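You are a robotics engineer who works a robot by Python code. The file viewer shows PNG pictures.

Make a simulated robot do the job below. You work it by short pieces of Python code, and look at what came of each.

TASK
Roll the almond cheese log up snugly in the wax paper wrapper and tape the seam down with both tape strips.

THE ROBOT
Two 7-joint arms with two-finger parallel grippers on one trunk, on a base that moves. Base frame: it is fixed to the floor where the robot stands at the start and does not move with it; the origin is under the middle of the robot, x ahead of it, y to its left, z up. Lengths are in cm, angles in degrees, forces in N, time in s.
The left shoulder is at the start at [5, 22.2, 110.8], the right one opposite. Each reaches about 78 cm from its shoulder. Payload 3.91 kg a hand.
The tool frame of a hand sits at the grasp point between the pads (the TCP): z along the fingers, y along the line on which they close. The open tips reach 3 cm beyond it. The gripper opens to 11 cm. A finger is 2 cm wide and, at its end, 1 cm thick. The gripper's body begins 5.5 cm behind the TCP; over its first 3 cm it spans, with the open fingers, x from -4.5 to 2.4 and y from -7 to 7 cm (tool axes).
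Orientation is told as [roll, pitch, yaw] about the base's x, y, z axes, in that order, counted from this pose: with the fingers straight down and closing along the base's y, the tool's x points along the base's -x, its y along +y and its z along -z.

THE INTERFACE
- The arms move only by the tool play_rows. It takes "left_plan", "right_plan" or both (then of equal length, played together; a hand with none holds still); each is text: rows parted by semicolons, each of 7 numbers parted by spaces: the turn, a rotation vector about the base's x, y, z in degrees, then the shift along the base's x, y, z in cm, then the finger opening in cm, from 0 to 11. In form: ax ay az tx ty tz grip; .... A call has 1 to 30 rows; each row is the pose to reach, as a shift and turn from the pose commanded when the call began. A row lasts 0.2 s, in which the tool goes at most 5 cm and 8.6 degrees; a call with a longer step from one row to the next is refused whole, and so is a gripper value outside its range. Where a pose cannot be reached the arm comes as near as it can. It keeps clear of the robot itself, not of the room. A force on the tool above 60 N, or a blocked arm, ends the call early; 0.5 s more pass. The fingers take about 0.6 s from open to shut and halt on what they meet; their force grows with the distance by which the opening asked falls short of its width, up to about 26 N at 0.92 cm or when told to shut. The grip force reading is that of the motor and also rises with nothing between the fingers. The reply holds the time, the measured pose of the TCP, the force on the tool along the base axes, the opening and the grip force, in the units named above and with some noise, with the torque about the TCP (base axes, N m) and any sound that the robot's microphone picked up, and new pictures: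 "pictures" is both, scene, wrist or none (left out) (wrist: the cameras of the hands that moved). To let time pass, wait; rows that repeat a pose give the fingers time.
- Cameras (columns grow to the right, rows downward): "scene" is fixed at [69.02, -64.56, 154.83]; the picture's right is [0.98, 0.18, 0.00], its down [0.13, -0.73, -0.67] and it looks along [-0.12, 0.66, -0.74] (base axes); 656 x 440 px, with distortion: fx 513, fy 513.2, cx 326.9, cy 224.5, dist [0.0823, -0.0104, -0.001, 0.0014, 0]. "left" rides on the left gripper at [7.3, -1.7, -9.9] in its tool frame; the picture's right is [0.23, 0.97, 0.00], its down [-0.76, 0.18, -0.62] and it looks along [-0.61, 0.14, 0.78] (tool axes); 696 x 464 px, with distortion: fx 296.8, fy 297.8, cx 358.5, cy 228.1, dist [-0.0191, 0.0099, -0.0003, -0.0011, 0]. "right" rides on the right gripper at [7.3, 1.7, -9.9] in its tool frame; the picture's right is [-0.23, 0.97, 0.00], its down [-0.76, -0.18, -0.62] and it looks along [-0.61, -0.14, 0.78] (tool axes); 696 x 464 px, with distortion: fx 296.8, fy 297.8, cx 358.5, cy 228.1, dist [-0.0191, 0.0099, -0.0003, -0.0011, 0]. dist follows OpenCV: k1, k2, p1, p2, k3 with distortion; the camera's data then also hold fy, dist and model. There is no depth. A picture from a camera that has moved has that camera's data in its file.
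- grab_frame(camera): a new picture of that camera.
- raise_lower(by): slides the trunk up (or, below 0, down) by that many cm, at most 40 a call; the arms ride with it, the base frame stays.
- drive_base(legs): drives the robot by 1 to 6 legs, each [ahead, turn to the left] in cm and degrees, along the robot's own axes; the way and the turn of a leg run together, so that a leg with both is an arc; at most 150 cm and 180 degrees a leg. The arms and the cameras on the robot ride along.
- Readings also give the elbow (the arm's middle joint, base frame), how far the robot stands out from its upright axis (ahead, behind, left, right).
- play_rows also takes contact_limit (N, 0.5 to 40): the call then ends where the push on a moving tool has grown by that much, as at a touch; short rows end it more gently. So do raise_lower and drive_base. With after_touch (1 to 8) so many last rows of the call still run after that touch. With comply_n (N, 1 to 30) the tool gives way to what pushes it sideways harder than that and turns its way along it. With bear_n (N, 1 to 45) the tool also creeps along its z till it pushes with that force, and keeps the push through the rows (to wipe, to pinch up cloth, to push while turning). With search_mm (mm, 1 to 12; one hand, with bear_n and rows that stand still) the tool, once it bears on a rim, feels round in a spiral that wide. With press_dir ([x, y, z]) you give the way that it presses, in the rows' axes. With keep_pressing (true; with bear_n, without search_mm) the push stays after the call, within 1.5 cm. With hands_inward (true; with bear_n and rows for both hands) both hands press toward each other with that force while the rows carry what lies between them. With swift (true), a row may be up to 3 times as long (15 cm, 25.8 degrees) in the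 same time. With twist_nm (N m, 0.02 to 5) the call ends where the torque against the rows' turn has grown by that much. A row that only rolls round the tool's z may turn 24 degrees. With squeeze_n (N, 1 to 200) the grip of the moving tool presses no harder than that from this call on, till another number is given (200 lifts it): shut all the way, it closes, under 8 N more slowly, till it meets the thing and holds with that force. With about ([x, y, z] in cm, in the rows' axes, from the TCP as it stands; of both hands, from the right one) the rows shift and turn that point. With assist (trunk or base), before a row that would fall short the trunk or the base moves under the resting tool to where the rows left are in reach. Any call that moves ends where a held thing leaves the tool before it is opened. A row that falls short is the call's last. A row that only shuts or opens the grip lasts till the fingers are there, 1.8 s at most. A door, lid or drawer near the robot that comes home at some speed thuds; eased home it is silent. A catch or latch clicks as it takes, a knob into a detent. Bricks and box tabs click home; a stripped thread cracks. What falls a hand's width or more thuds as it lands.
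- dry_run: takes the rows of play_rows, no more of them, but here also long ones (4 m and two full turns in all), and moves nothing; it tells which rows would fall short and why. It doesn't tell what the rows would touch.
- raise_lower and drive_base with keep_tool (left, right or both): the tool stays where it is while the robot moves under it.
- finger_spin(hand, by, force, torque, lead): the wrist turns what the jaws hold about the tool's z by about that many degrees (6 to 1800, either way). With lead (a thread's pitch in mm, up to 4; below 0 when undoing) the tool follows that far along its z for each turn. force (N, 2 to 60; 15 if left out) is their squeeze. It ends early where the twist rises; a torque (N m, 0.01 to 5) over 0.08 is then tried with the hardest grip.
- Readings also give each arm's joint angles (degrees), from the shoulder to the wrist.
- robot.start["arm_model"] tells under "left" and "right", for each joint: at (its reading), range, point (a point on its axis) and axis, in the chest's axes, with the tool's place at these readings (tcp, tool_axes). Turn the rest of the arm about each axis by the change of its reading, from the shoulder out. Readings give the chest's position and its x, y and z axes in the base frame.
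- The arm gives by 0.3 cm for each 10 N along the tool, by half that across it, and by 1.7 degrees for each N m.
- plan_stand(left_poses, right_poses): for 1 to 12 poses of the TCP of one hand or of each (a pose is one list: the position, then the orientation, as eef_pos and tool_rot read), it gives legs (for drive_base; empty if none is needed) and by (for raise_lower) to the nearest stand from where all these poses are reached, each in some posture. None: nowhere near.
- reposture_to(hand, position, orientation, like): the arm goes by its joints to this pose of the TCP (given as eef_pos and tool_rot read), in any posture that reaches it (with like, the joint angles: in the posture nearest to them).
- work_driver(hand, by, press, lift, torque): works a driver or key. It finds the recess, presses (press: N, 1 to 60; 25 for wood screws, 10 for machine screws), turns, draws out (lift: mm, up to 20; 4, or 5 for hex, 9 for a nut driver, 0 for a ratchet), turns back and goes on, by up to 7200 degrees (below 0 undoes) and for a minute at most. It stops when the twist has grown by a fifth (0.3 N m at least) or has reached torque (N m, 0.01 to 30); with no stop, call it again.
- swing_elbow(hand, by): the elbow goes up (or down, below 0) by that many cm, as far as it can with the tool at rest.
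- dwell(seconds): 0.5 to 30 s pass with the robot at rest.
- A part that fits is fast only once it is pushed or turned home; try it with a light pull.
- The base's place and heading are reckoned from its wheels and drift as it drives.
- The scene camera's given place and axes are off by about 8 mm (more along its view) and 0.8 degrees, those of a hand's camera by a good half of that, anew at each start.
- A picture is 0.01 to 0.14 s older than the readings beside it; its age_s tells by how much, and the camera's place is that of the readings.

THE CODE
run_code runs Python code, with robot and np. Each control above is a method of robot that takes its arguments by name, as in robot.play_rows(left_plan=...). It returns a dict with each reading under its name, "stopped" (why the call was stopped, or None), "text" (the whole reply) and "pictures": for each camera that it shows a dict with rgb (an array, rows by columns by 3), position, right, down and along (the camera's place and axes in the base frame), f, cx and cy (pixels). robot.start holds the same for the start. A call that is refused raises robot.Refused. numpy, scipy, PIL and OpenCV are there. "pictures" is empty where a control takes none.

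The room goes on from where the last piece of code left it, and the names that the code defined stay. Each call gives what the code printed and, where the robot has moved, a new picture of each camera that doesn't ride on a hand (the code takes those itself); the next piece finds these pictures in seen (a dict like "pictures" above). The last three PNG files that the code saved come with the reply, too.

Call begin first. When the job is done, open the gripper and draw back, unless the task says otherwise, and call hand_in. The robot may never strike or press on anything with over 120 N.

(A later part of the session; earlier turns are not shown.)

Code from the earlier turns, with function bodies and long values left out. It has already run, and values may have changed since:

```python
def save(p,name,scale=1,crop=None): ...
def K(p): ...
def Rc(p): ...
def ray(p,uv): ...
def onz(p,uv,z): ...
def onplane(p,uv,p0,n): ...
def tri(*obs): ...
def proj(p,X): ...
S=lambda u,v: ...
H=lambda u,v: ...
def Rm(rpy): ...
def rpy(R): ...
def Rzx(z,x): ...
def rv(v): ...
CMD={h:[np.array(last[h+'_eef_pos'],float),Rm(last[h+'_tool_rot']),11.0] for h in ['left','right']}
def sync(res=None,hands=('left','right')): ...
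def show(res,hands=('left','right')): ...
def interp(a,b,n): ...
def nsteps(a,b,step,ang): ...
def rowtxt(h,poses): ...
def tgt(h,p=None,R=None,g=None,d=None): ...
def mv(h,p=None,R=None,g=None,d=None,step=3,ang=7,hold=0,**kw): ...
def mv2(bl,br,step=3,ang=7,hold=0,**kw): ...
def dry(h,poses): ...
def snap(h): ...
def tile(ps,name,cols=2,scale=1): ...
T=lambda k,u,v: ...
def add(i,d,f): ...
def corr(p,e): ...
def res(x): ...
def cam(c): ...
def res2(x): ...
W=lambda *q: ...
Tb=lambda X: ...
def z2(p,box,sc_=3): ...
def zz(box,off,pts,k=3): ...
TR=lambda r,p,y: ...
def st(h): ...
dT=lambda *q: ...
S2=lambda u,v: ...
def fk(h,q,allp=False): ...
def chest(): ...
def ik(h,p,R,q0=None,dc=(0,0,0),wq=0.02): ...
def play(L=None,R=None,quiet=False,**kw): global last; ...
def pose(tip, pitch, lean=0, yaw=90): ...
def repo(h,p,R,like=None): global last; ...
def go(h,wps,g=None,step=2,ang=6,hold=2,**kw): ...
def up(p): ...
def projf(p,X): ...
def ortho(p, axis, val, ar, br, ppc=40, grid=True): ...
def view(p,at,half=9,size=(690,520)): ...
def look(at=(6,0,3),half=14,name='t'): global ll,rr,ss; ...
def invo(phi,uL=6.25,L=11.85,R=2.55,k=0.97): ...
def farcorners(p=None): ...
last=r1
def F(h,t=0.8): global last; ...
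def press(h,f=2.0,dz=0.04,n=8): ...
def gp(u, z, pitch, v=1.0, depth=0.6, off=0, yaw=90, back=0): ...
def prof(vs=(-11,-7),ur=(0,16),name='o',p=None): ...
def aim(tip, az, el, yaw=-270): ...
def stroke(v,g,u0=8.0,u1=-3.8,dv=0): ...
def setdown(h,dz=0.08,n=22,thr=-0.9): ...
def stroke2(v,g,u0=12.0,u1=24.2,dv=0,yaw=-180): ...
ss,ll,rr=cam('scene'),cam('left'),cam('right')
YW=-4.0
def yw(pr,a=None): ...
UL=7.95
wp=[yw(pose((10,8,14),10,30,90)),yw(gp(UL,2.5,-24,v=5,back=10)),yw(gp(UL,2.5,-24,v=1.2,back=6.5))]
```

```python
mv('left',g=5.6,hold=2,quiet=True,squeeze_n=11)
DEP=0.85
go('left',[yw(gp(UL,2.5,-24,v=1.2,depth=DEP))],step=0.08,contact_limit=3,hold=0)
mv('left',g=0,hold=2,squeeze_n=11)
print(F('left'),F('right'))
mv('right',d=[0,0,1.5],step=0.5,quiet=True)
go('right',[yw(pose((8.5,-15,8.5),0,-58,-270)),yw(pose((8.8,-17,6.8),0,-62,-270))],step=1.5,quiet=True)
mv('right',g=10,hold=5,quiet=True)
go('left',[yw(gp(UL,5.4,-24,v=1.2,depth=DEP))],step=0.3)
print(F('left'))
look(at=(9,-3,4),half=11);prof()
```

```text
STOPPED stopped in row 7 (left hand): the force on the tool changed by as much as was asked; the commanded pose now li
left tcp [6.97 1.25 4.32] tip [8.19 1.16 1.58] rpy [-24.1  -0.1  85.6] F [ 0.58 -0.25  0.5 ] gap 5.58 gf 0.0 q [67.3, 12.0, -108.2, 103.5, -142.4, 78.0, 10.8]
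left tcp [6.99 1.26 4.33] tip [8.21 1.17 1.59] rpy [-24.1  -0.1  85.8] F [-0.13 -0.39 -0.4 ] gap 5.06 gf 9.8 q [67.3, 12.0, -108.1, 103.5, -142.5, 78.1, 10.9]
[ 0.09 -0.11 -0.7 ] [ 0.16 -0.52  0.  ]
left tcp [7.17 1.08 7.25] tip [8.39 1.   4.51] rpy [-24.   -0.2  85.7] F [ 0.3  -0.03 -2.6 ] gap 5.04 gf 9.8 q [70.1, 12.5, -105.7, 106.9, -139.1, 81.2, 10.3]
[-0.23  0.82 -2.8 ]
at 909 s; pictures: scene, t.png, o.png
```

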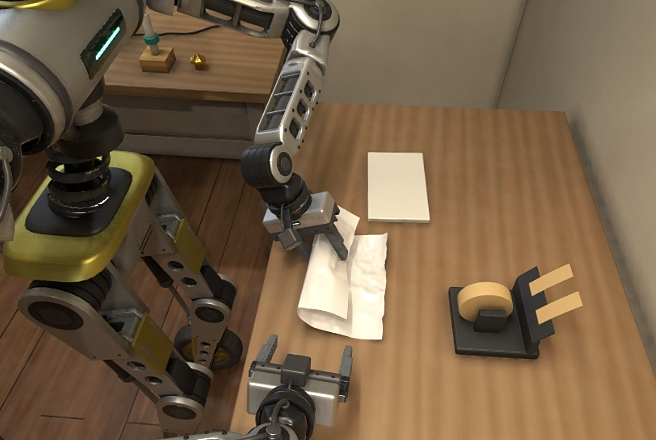

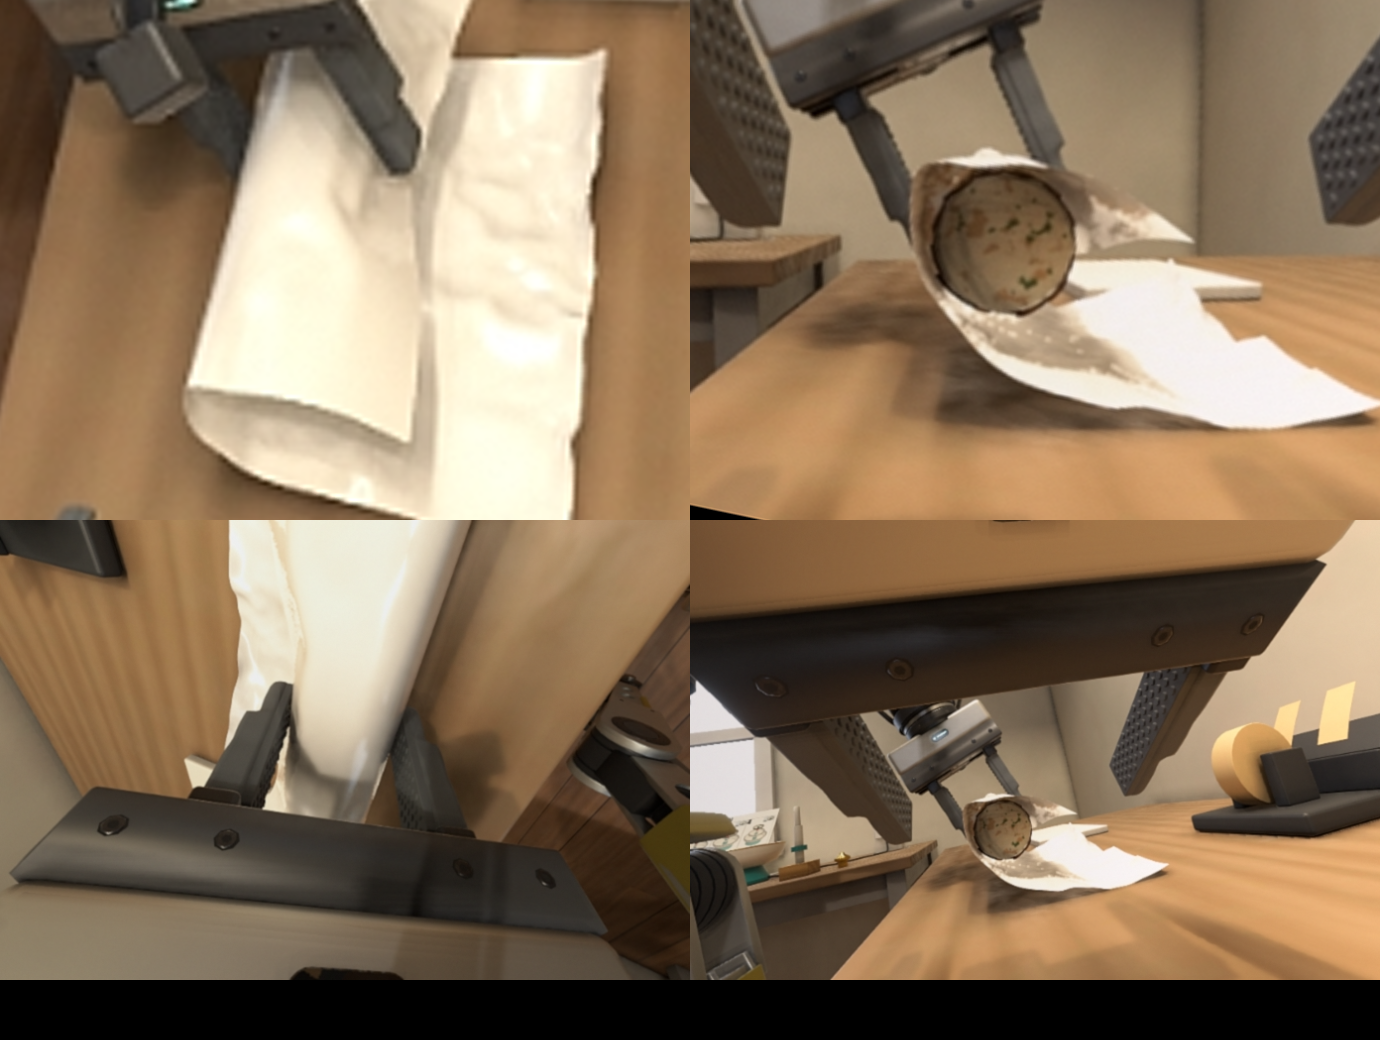

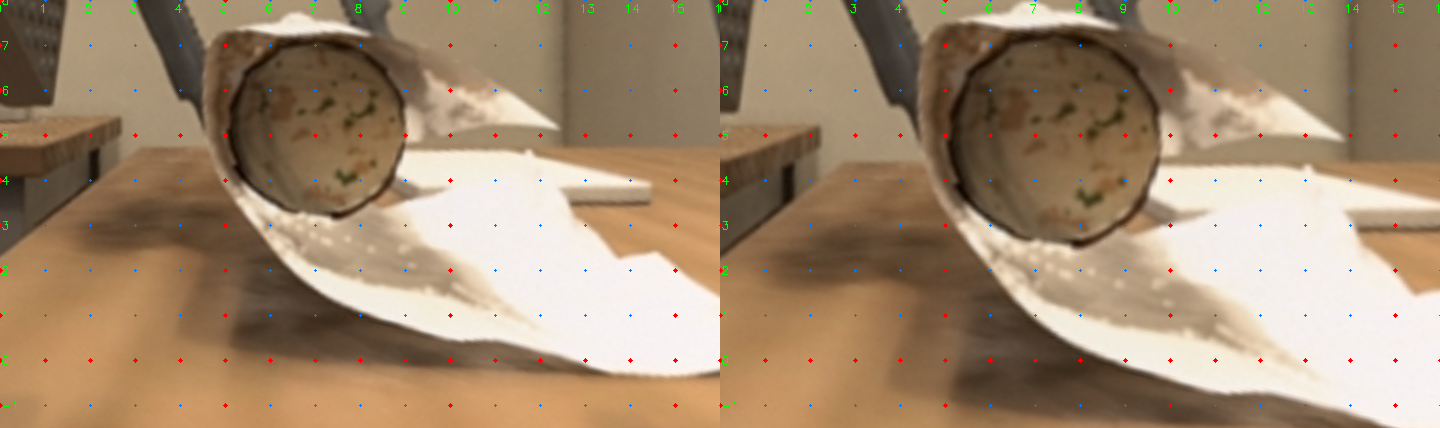

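```python
go('left',[yw(gp(UL,6.6,-24,v=1.2,depth=DEP))],step=0.4,quiet=True)
go('left',[yw(gp(UL-(p+24)*0.02,6.6,p,v=1.2,depth=DEP)) for p in range(-21,16,3)],step=0.6,ang=3)
rr=cam('right');r1=rr
go('left',[yw(gp(UL-(p+24)*0.02,6.6,p,v=1.2,depth=DEP)) for p in range(18,46,3)],step=0.6,ang=3)
print(F('left'))
look(at=(7,-3,4),half=11);tile([ortho(p,'v',-11,(-1,17),(-1.5,10.5),38) for p in (r1,rr)],'o')
```

```text
left tcp [7.77 1.06 8.62] tip [6.98 1.12 5.72] rpy [15.2  0.  86.1] F [-0.65  0.56 -2.9 ] gap 5.04 gf 9.5 q [69.7, 8.6, -92.0, 80.0, -94.8, 87.3, -21.8]
left tcp [8.27 1.11 8.04] tip [6.14 1.26 5.93] rpy [45.4  0.1 85.9] F [-0.79  0.17 -2.5 ] gap 5.04 gf 9.8 q [65.7, -7.7, -88.9, 36.8, -77.7, 107.4, -46.6]
[-0.95 -0.52 -2.7 ]
at 916 s; pictures: scene, t.png, o.png
```

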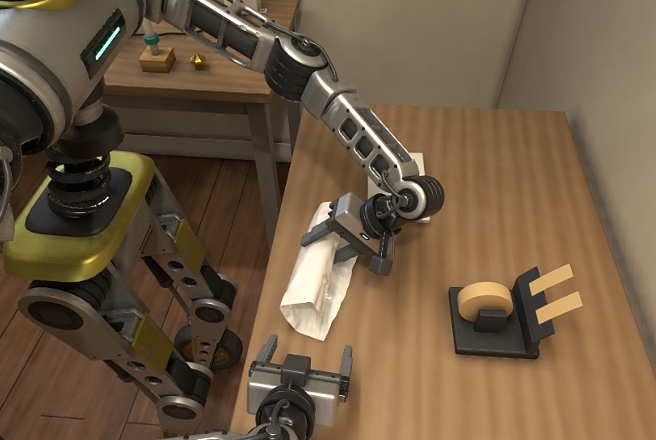

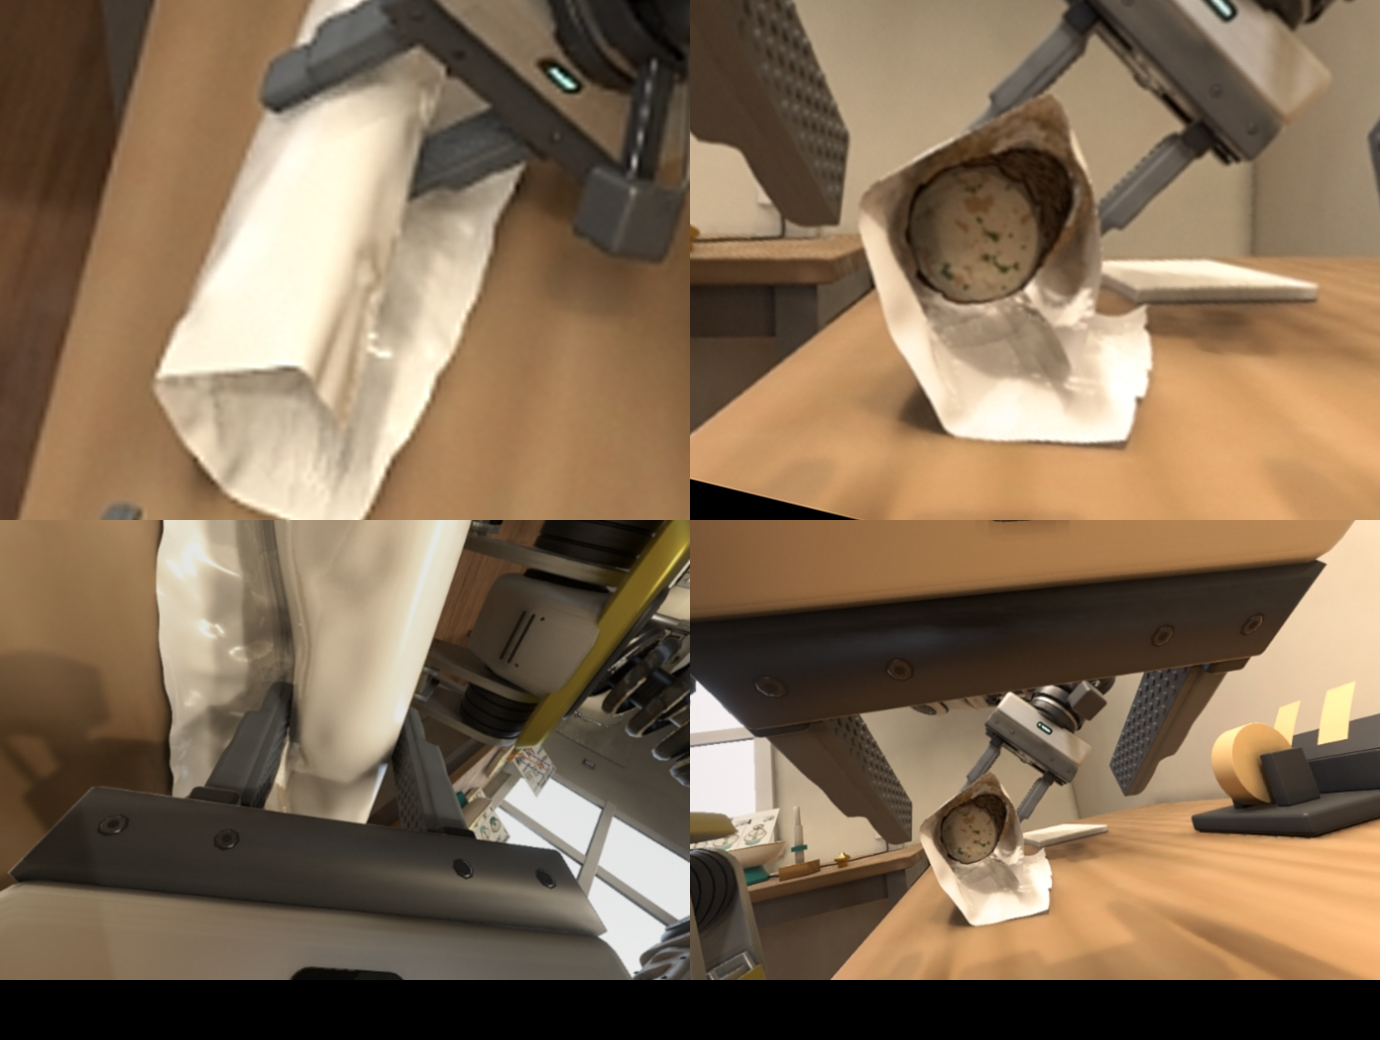

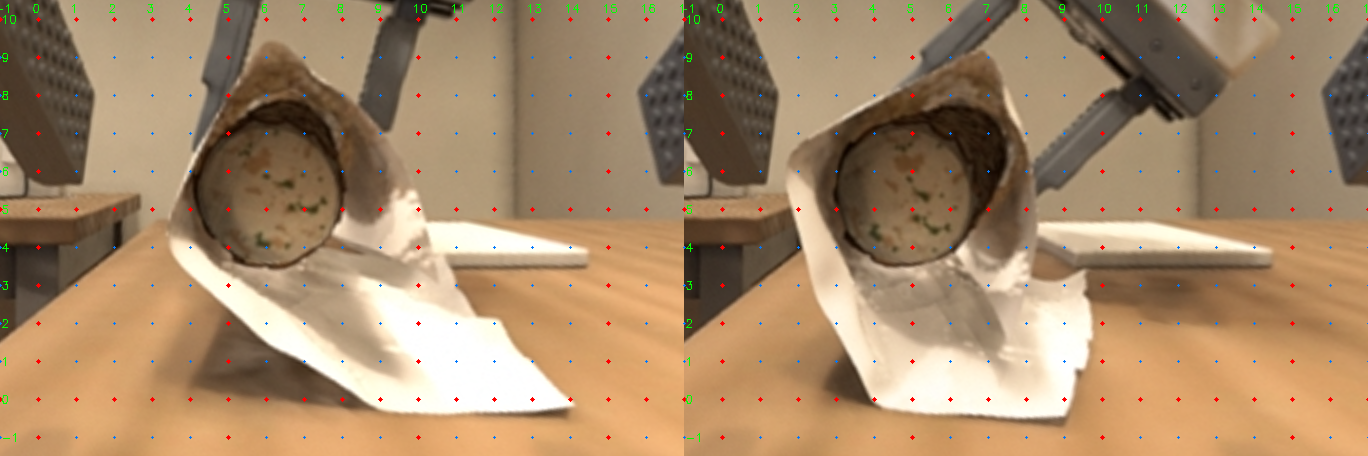

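```python
import inspect
st('left'); st('right')
```

```text
left tcp [8.3  1.13 8.03] tip [6.17 1.29 5.92] rpy [45.2 -0.1 85.8] F [-0.95 -0.52 -2.7 ] gap 5.04 gf 10.7 q [65.7, -7.6, -88.9, 36.9, -77.7, 107.3, -46.6]
right tcp [  7.33 -19.86   8.23] tip [  7.53 -17.21   6.83] rpy [ -0.5 -62.1  86.3] F [ 0.5  -0.04  0.2 ] gap 9.95 gf 0.0 q [7.9, 54.0, -26.1, 91.8, -62.3, 66.2, 88.2]
at 916 s; pictures: none, as the robot has not moved
```

```python
look((6,0,4),14)
prof((-11,-7),(-2,16))
save(rr,'r') if 'save' in globals() else None
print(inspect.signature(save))
```

```text
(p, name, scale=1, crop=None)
at 916 s; pictures: t.png, o.png, r.png
```

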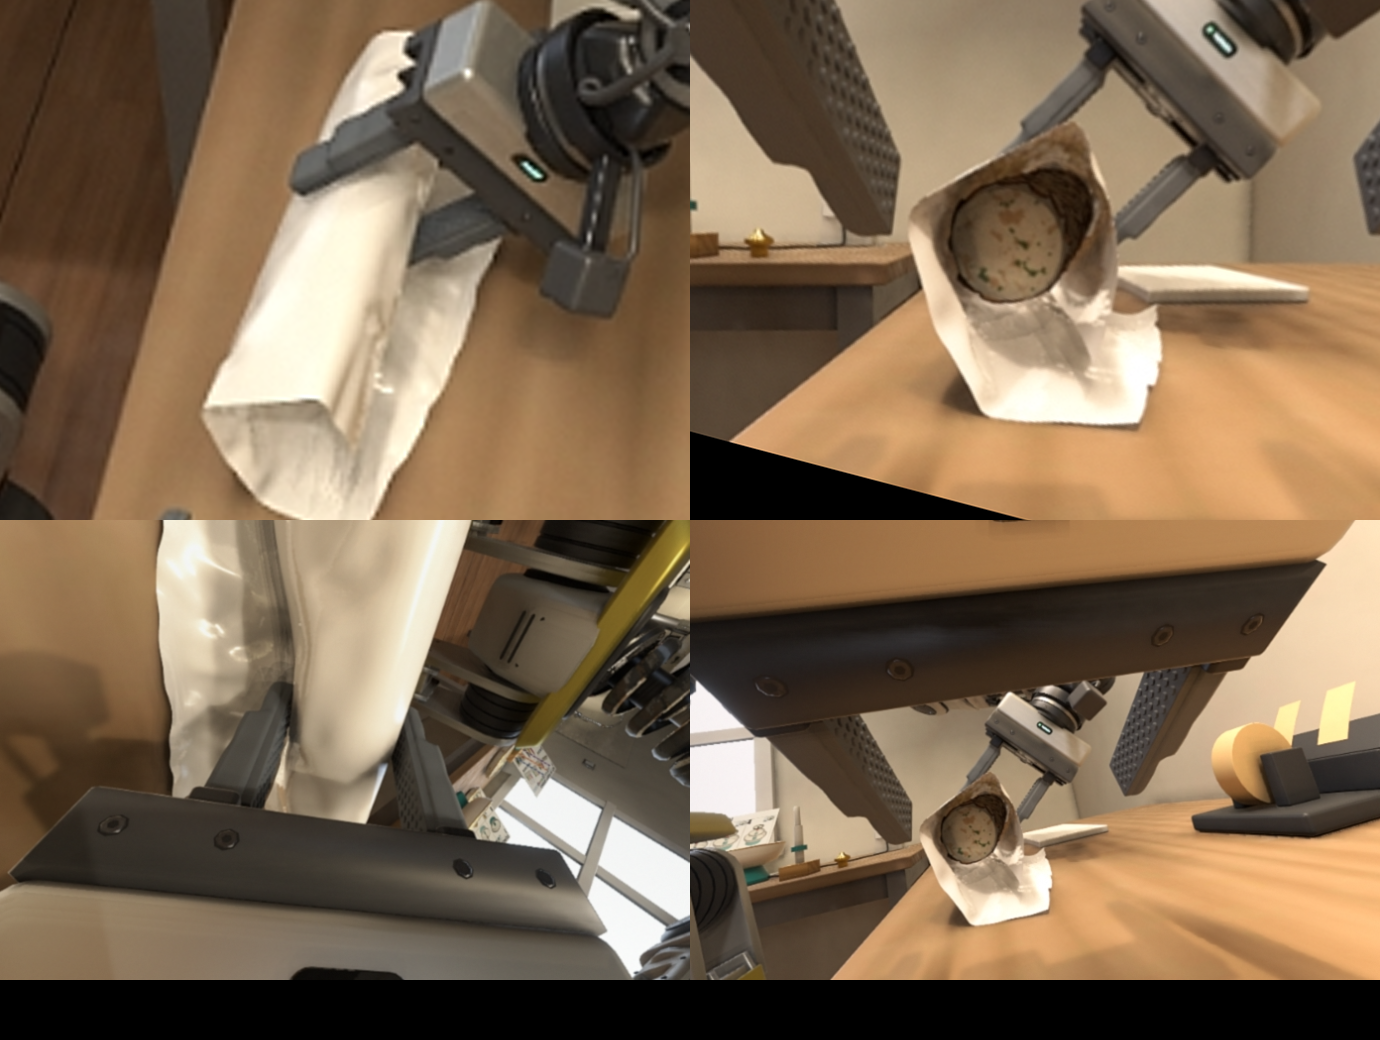

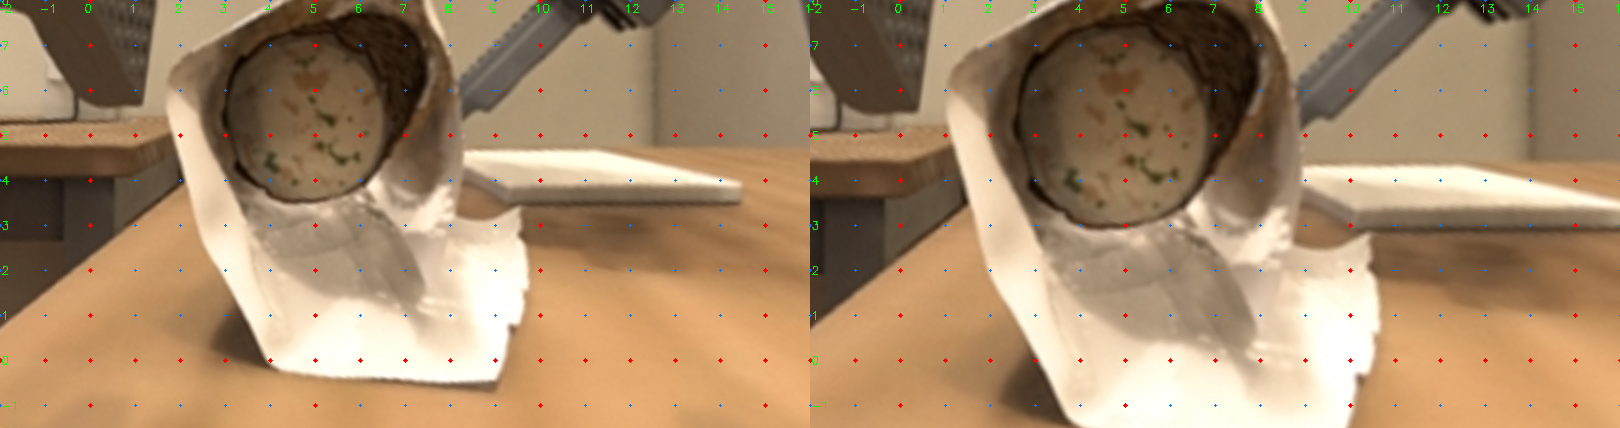

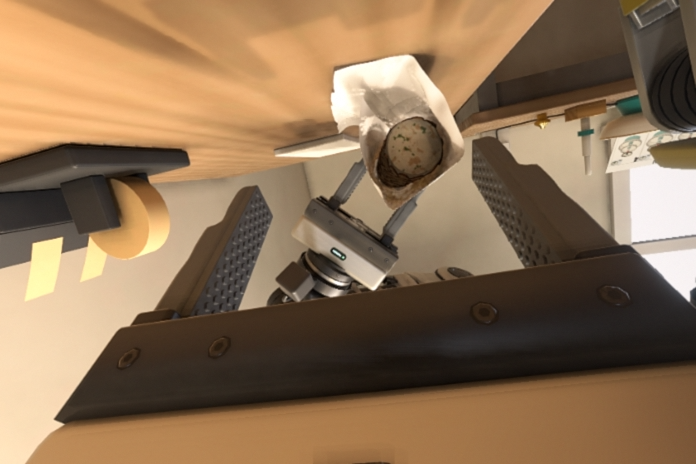

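```python
tile([view(rr,(6,-7,4.5),6.5,(1000,900))],'a',cols=1)
tile([view(ll,(6.5,-3,4),12,(1100,800))],'b',cols=1)
tile([view(ss,(6.5,-2,4),12,(1000,900))],'c',cols=1)
print(Tb(rr['position']),Tb(ll['position']))
```

```text
[  5.05 -31.44   6.42] [15.68 -7.5  13.97]
at 916 s; pictures: a.png, b.png, c.png
```

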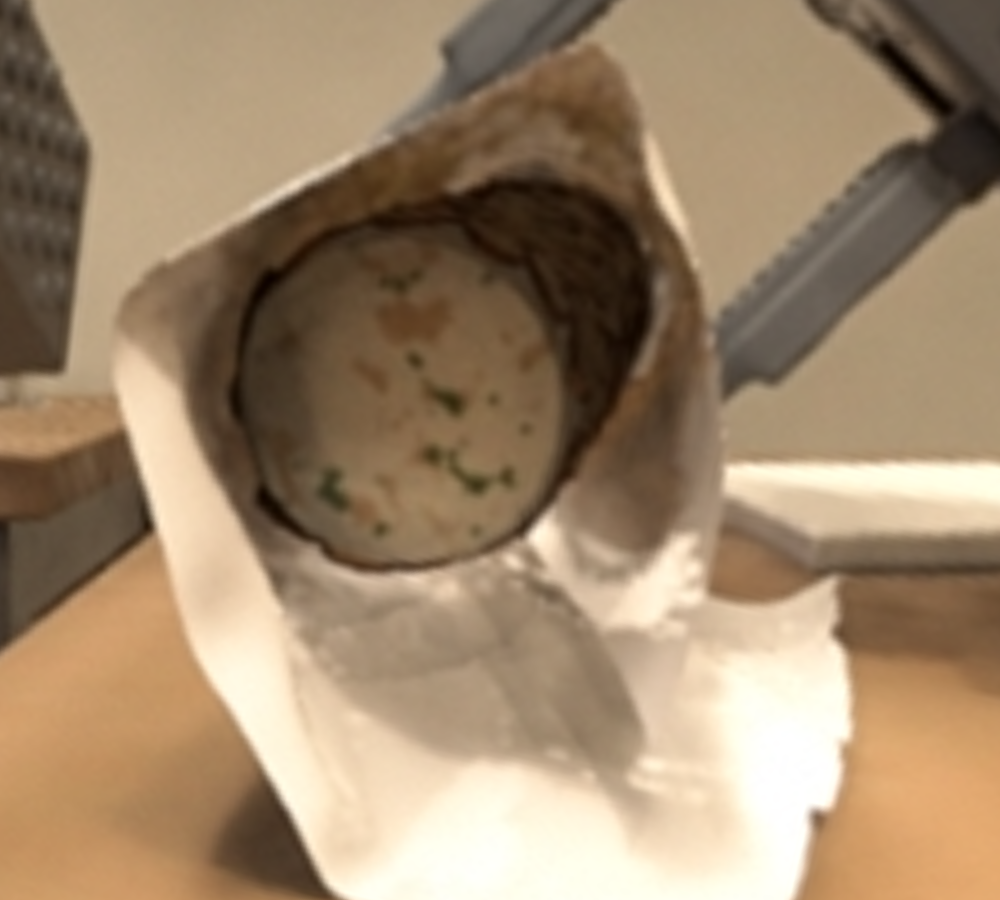

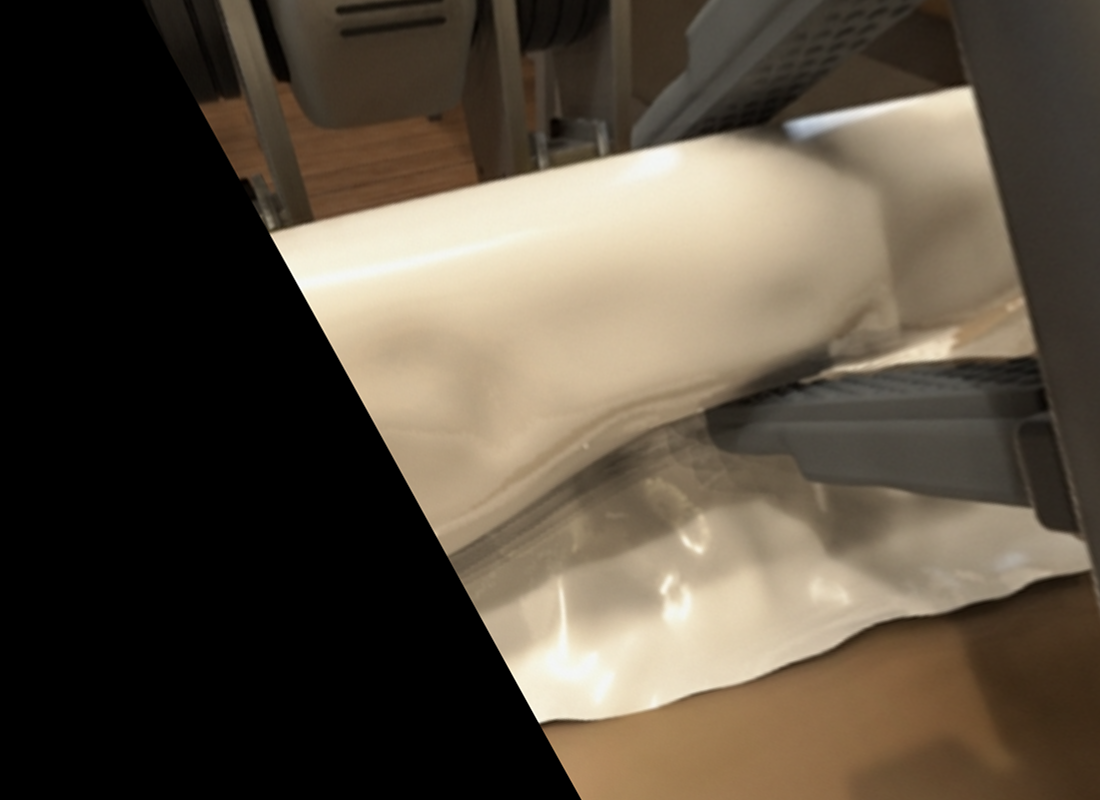

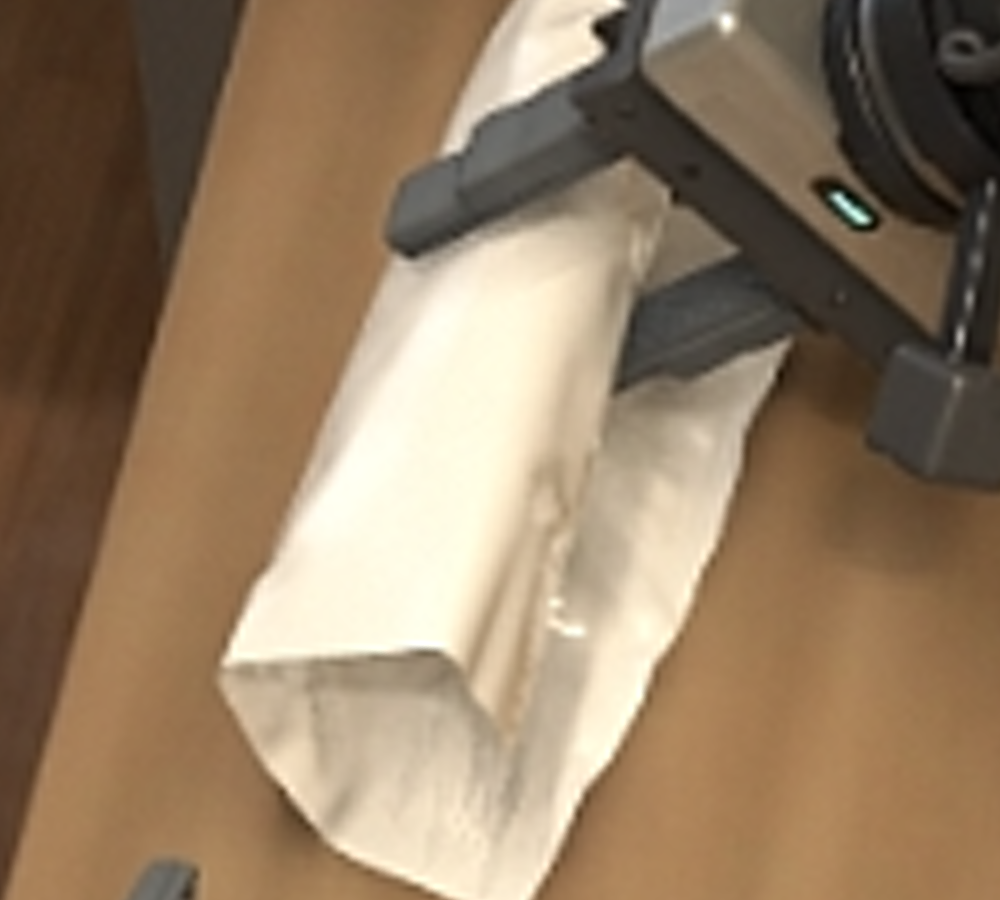

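```python
r=robot.dwell(seconds=1.0)
print({k:r[k] for k in r if 'left' in k and ('force' in k or 'torque' in k)})
def gl(u,z,pitch,lean,v=1.2,depth=0.85):
    # grip with log axis point (u,v,z), hand leaned about its jaw axis
    p,R=pose((0,0,0),pitch,lean,90)
    tip=W((u,v,z))+R[:,2]*depth
    return tip-3*R[:,2],R
print(CMD['left'][0], yw(gl(6.57,6.6,45,0))[0], CMD['left'][2])
dry('left',[list(yw(gl(6.57,6.6,45,12)))+[CMD['left'][2]]])
go('left',[yw(gl(6.57,6.6,45,12))],step=0.5,ang=2)
look((6,0,4),14)
prof((-11,-7),(-2,16))
```

```text
{'left_wrist_force': [0.2, -0.1, -3.1], 'left_mean force': [-0.07, -0.04, -2.83], 'left_ft_torque': [0.0, -0.05, 0.02], 'left_grip_force': 10.1}
[ 57.67 -10.63  88.12] [ 57.67 -10.63  88.12] 0
every row is in reach
left tcp [8.28 1.65 8.01] tip [6.17 1.17 5.94] rpy [45.7  8.4 94.6] F [ 0.31  0.07 -3.4 ] gap 5.04 gf 9.2 q [63.0, 2.1, -83.7, 48.3, -74.0, 100.3, -42.3]
at 919 s; pictures: scene, t.png, o.png
```

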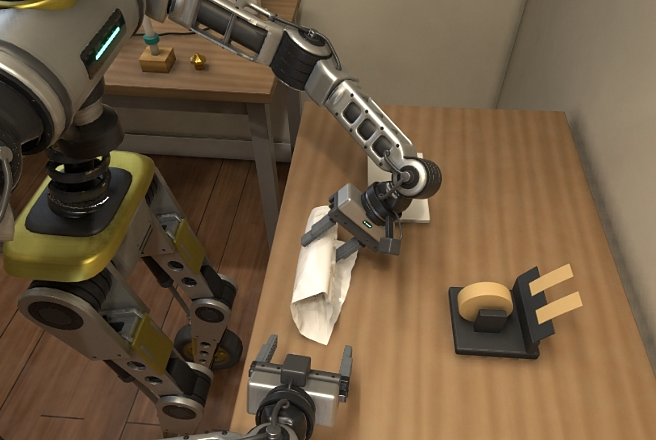

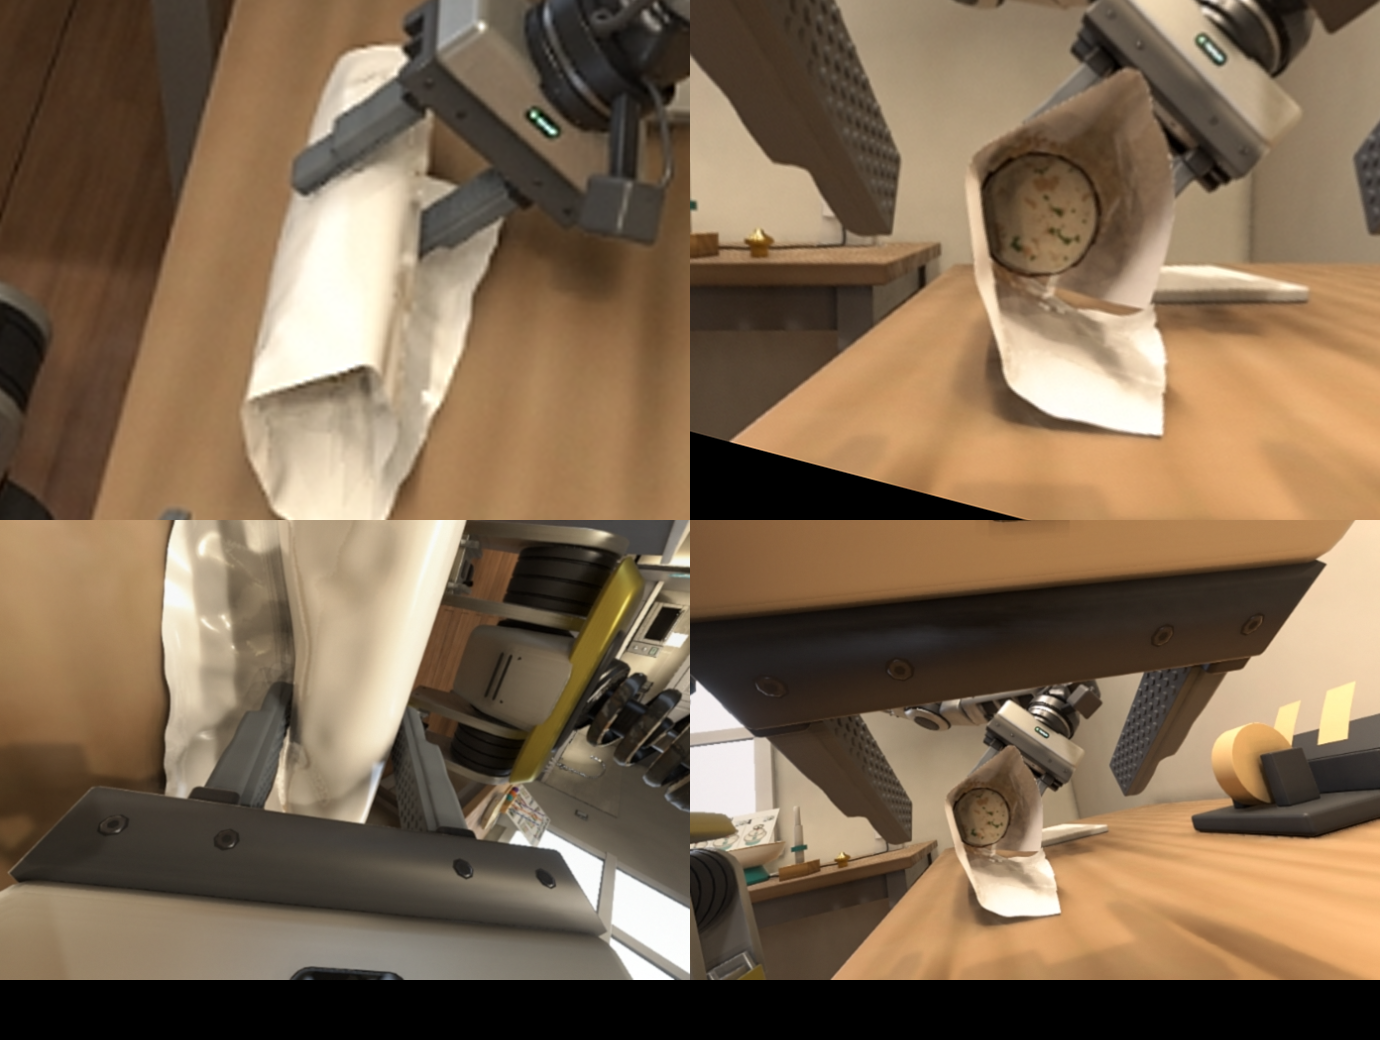

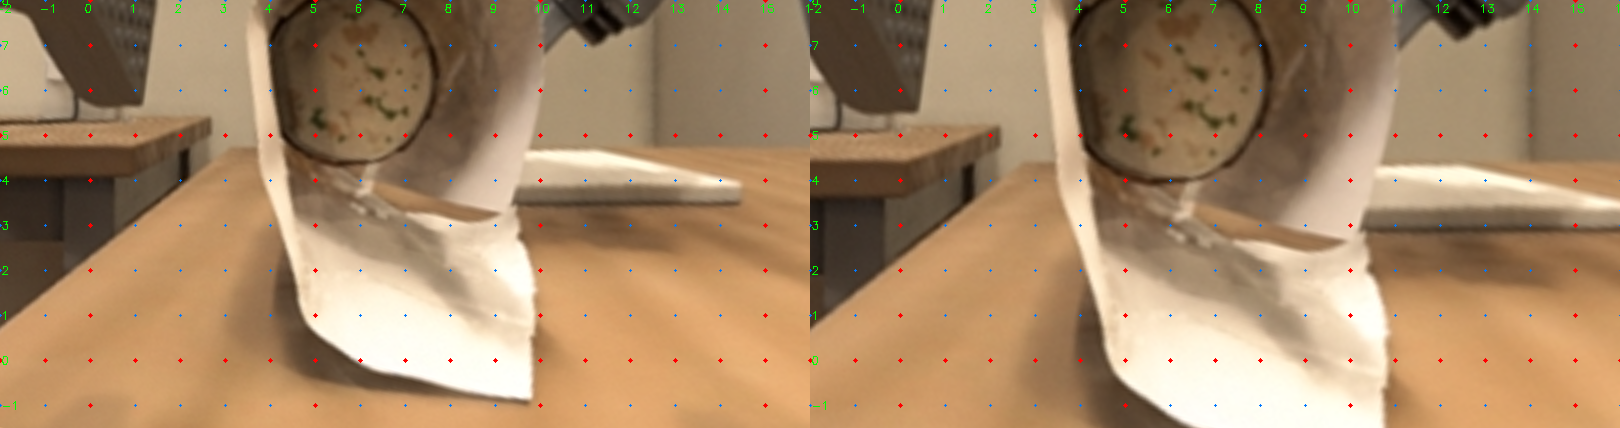

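```python
go('left',[yw(gl(6.57,6.6,45,0))],step=0.5,ang=2,quiet=True)
mv('right',d=dT(-2.5,0,-0.8),quiet=True)
wps=[yw(gl(5.6,6.4,30,0)),yw(gl(4.0,5.5,15,0)),yw(gl(2.4,4.5,10,0))]
dry('left',[list(w)+[0] for w in wps+[yw(gl(0,2.5,10,0))]])
go('left',wps,step=0.5,ang=3)
look((4,0,4),14)
prof((-11,-7),(-3,15))
```

```text
every row is in reach
left tcp [2.87 1.41 6.58] tip [2.34 1.46 3.63] rpy [10.3 -0.1 85.9] F [-1.11 -0.11 -1.3 ] gap 5.04 gf 9.4 q [67.4, 12.2, -96.5, 94.2, -103.0, 82.8, -10.1]
at 925 s; pictures: scene, t.png, o.png
```

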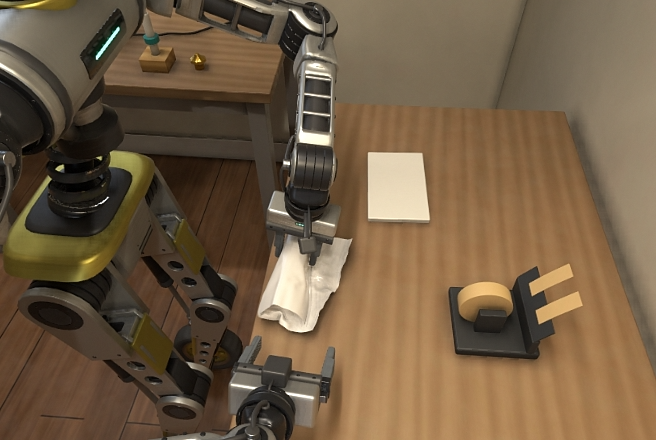

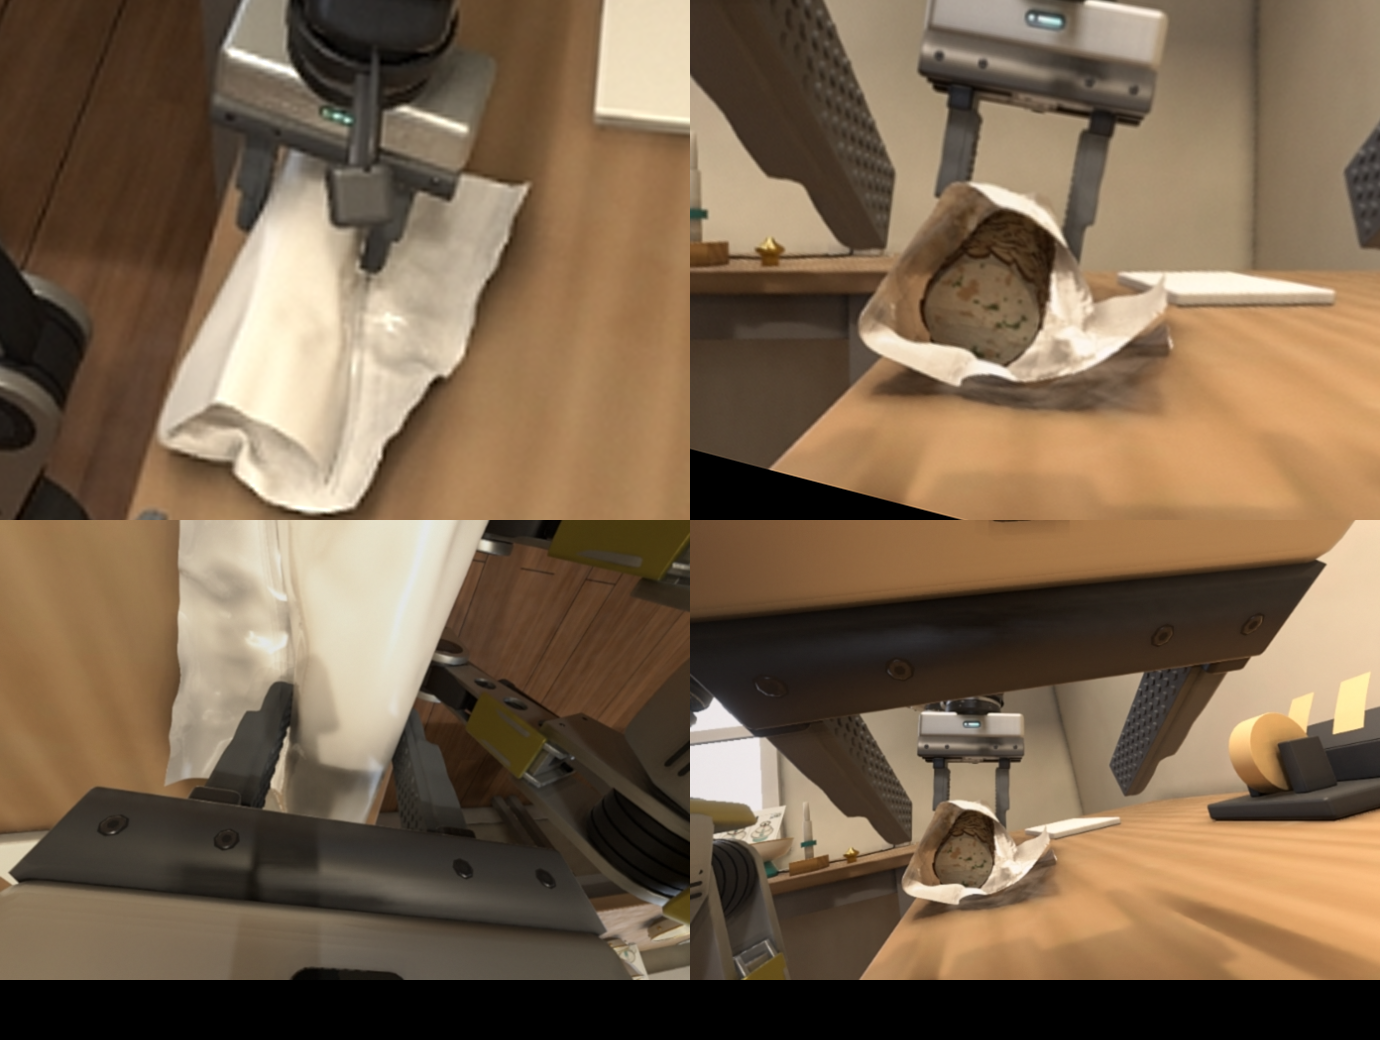

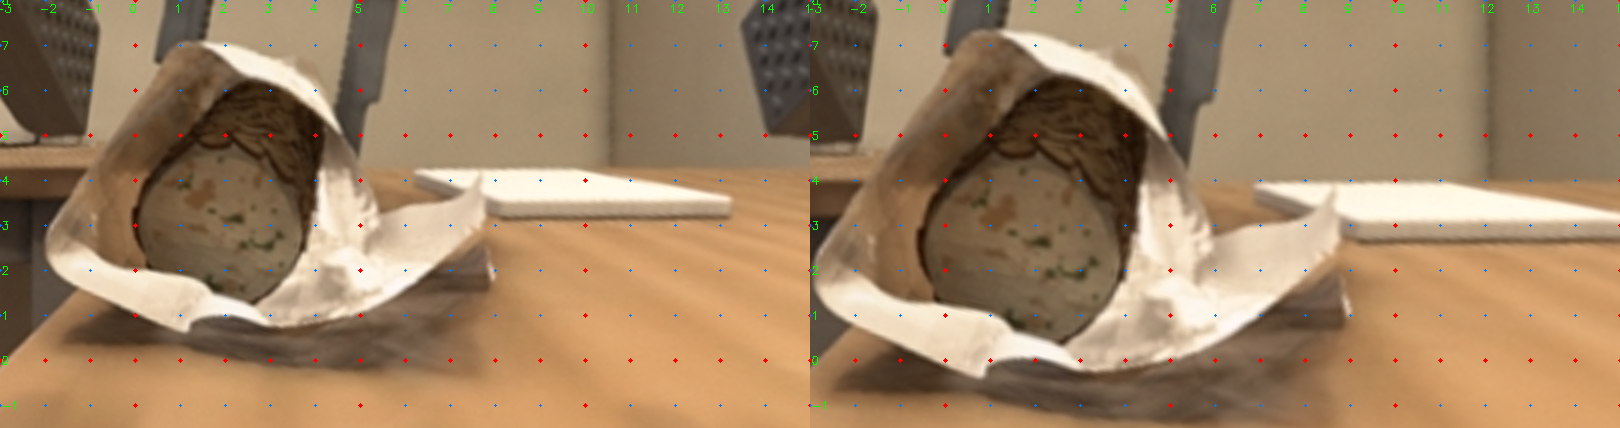

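```python
print(F('left'))
go('left',[yw(gl(2.0,3.7,8,0))],step=0.25,ang=2)
print(F('left'))
look((3,0,3),14)
prof((-11,-7),(-3,15))
```

```text
[ 0.74 -0.77 -0.9 ]
left tcp [2.46 1.47 5.77] tip [2.02 1.51 2.8 ] rpy [ 8.5 -0.1 85.8] F [-0.44 -1.57 -2.7 ] gap 5.04 gf 9.6 q [66.7, 12.3, -97.7, 95.5, -105.7, 81.6, -8.4]
[ 0.38  0.97 -1.8 ]
at 928 s; pictures: scene, t.png, o.png
```

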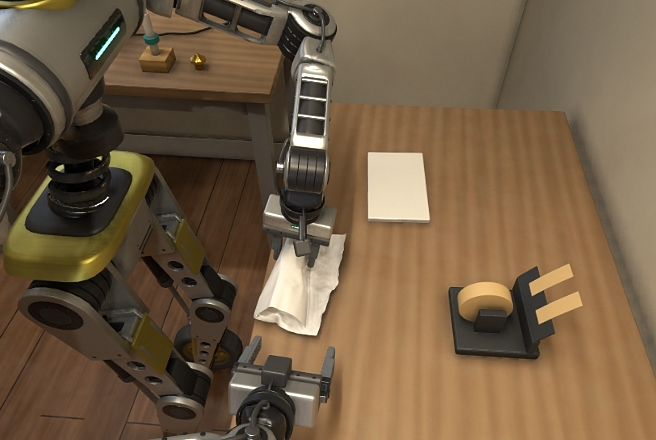

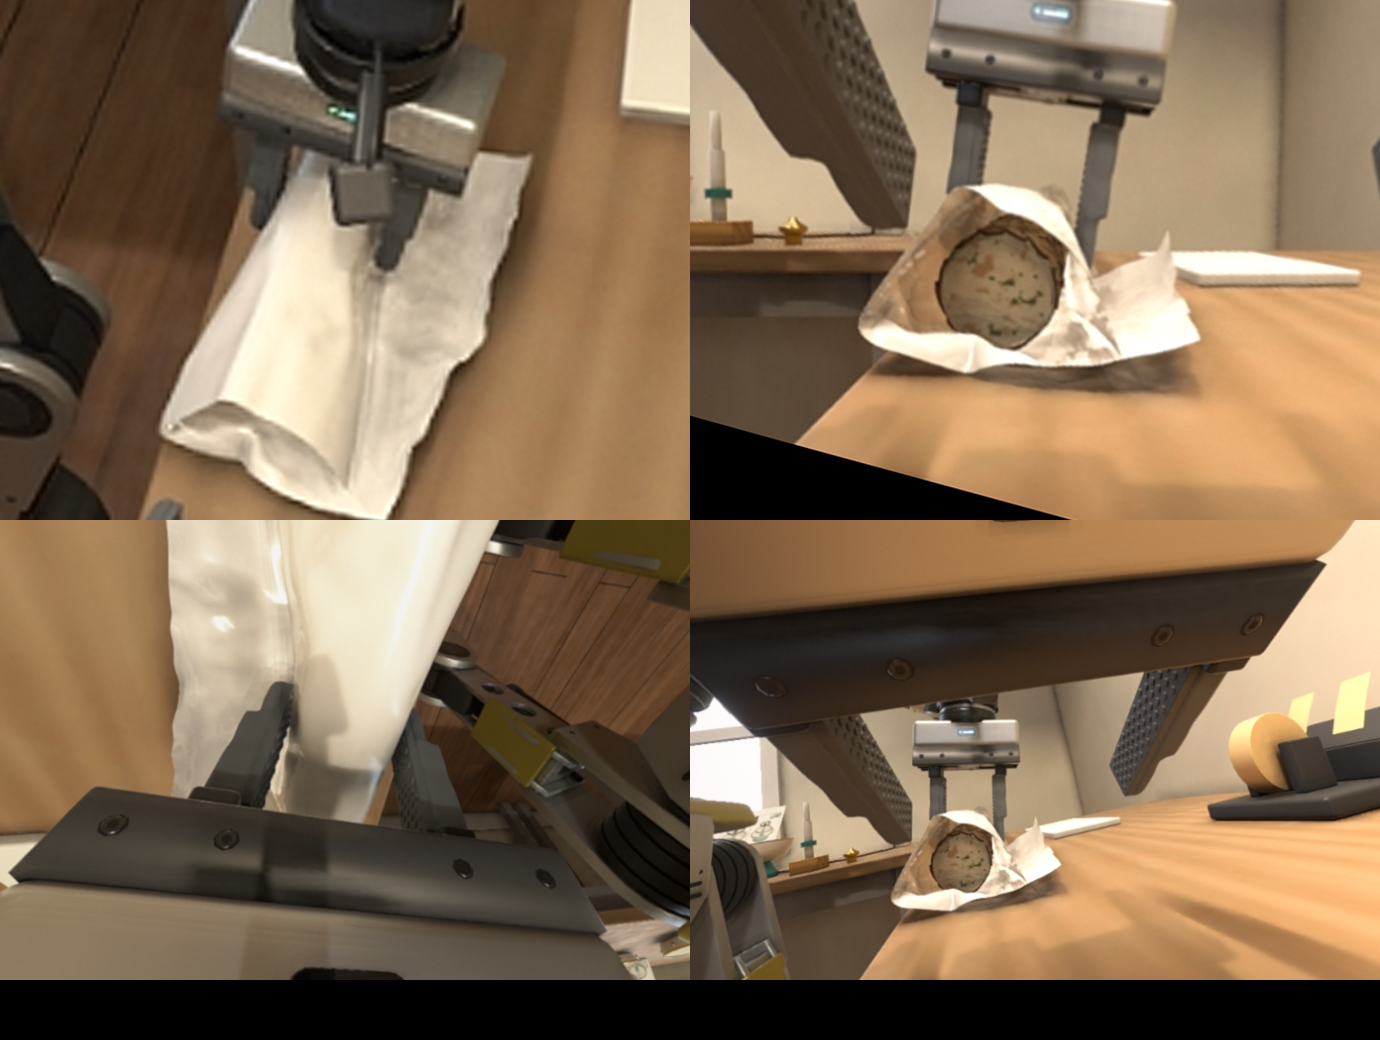

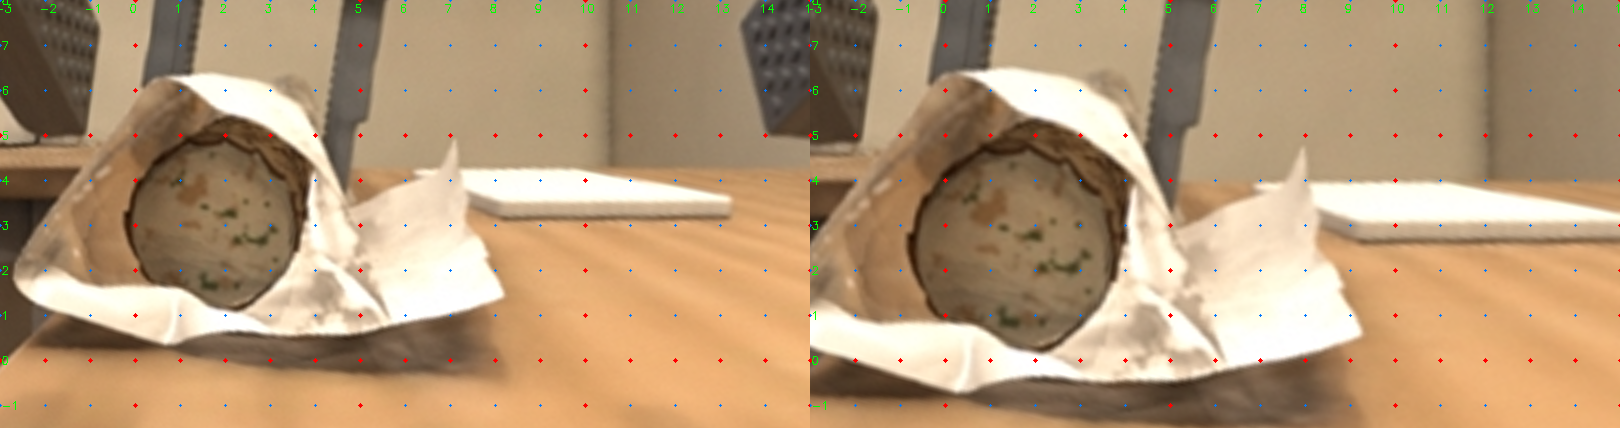

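```python
for z in [3.4,3.1,2.85,2.65]:
    go('left',[yw(gl(1.95,z,6,0))],step=0.25,ang=2,quiet=True)
    f=F('left',1.5);print(z,f,last['left_ft_torque'])
    if f[2]>0.3:break
st('left')
look((3,0,3),14)
prof((-11,-7),(-3,15))
```

```text
3.4 [-0.44 -0.46 -1.2 ] [-0.05, 0.0, -0.03]
3.1 [-0.3   0.03  2.6 ] [-0.04, 0.02, -0.01]
left tcp [2.28 1.47 5.3 ] tip [1.97 1.49 2.32] rpy [ 6.1  0.1 85.8] F [-0.3   0.03  2.6 ] gap 5.04 gf 9.1 q [66.4, 12.7, -98.7, 97.1, -108.7, 80.4, -6.5]
at 933 s; pictures: scene, t.png, o.png
```

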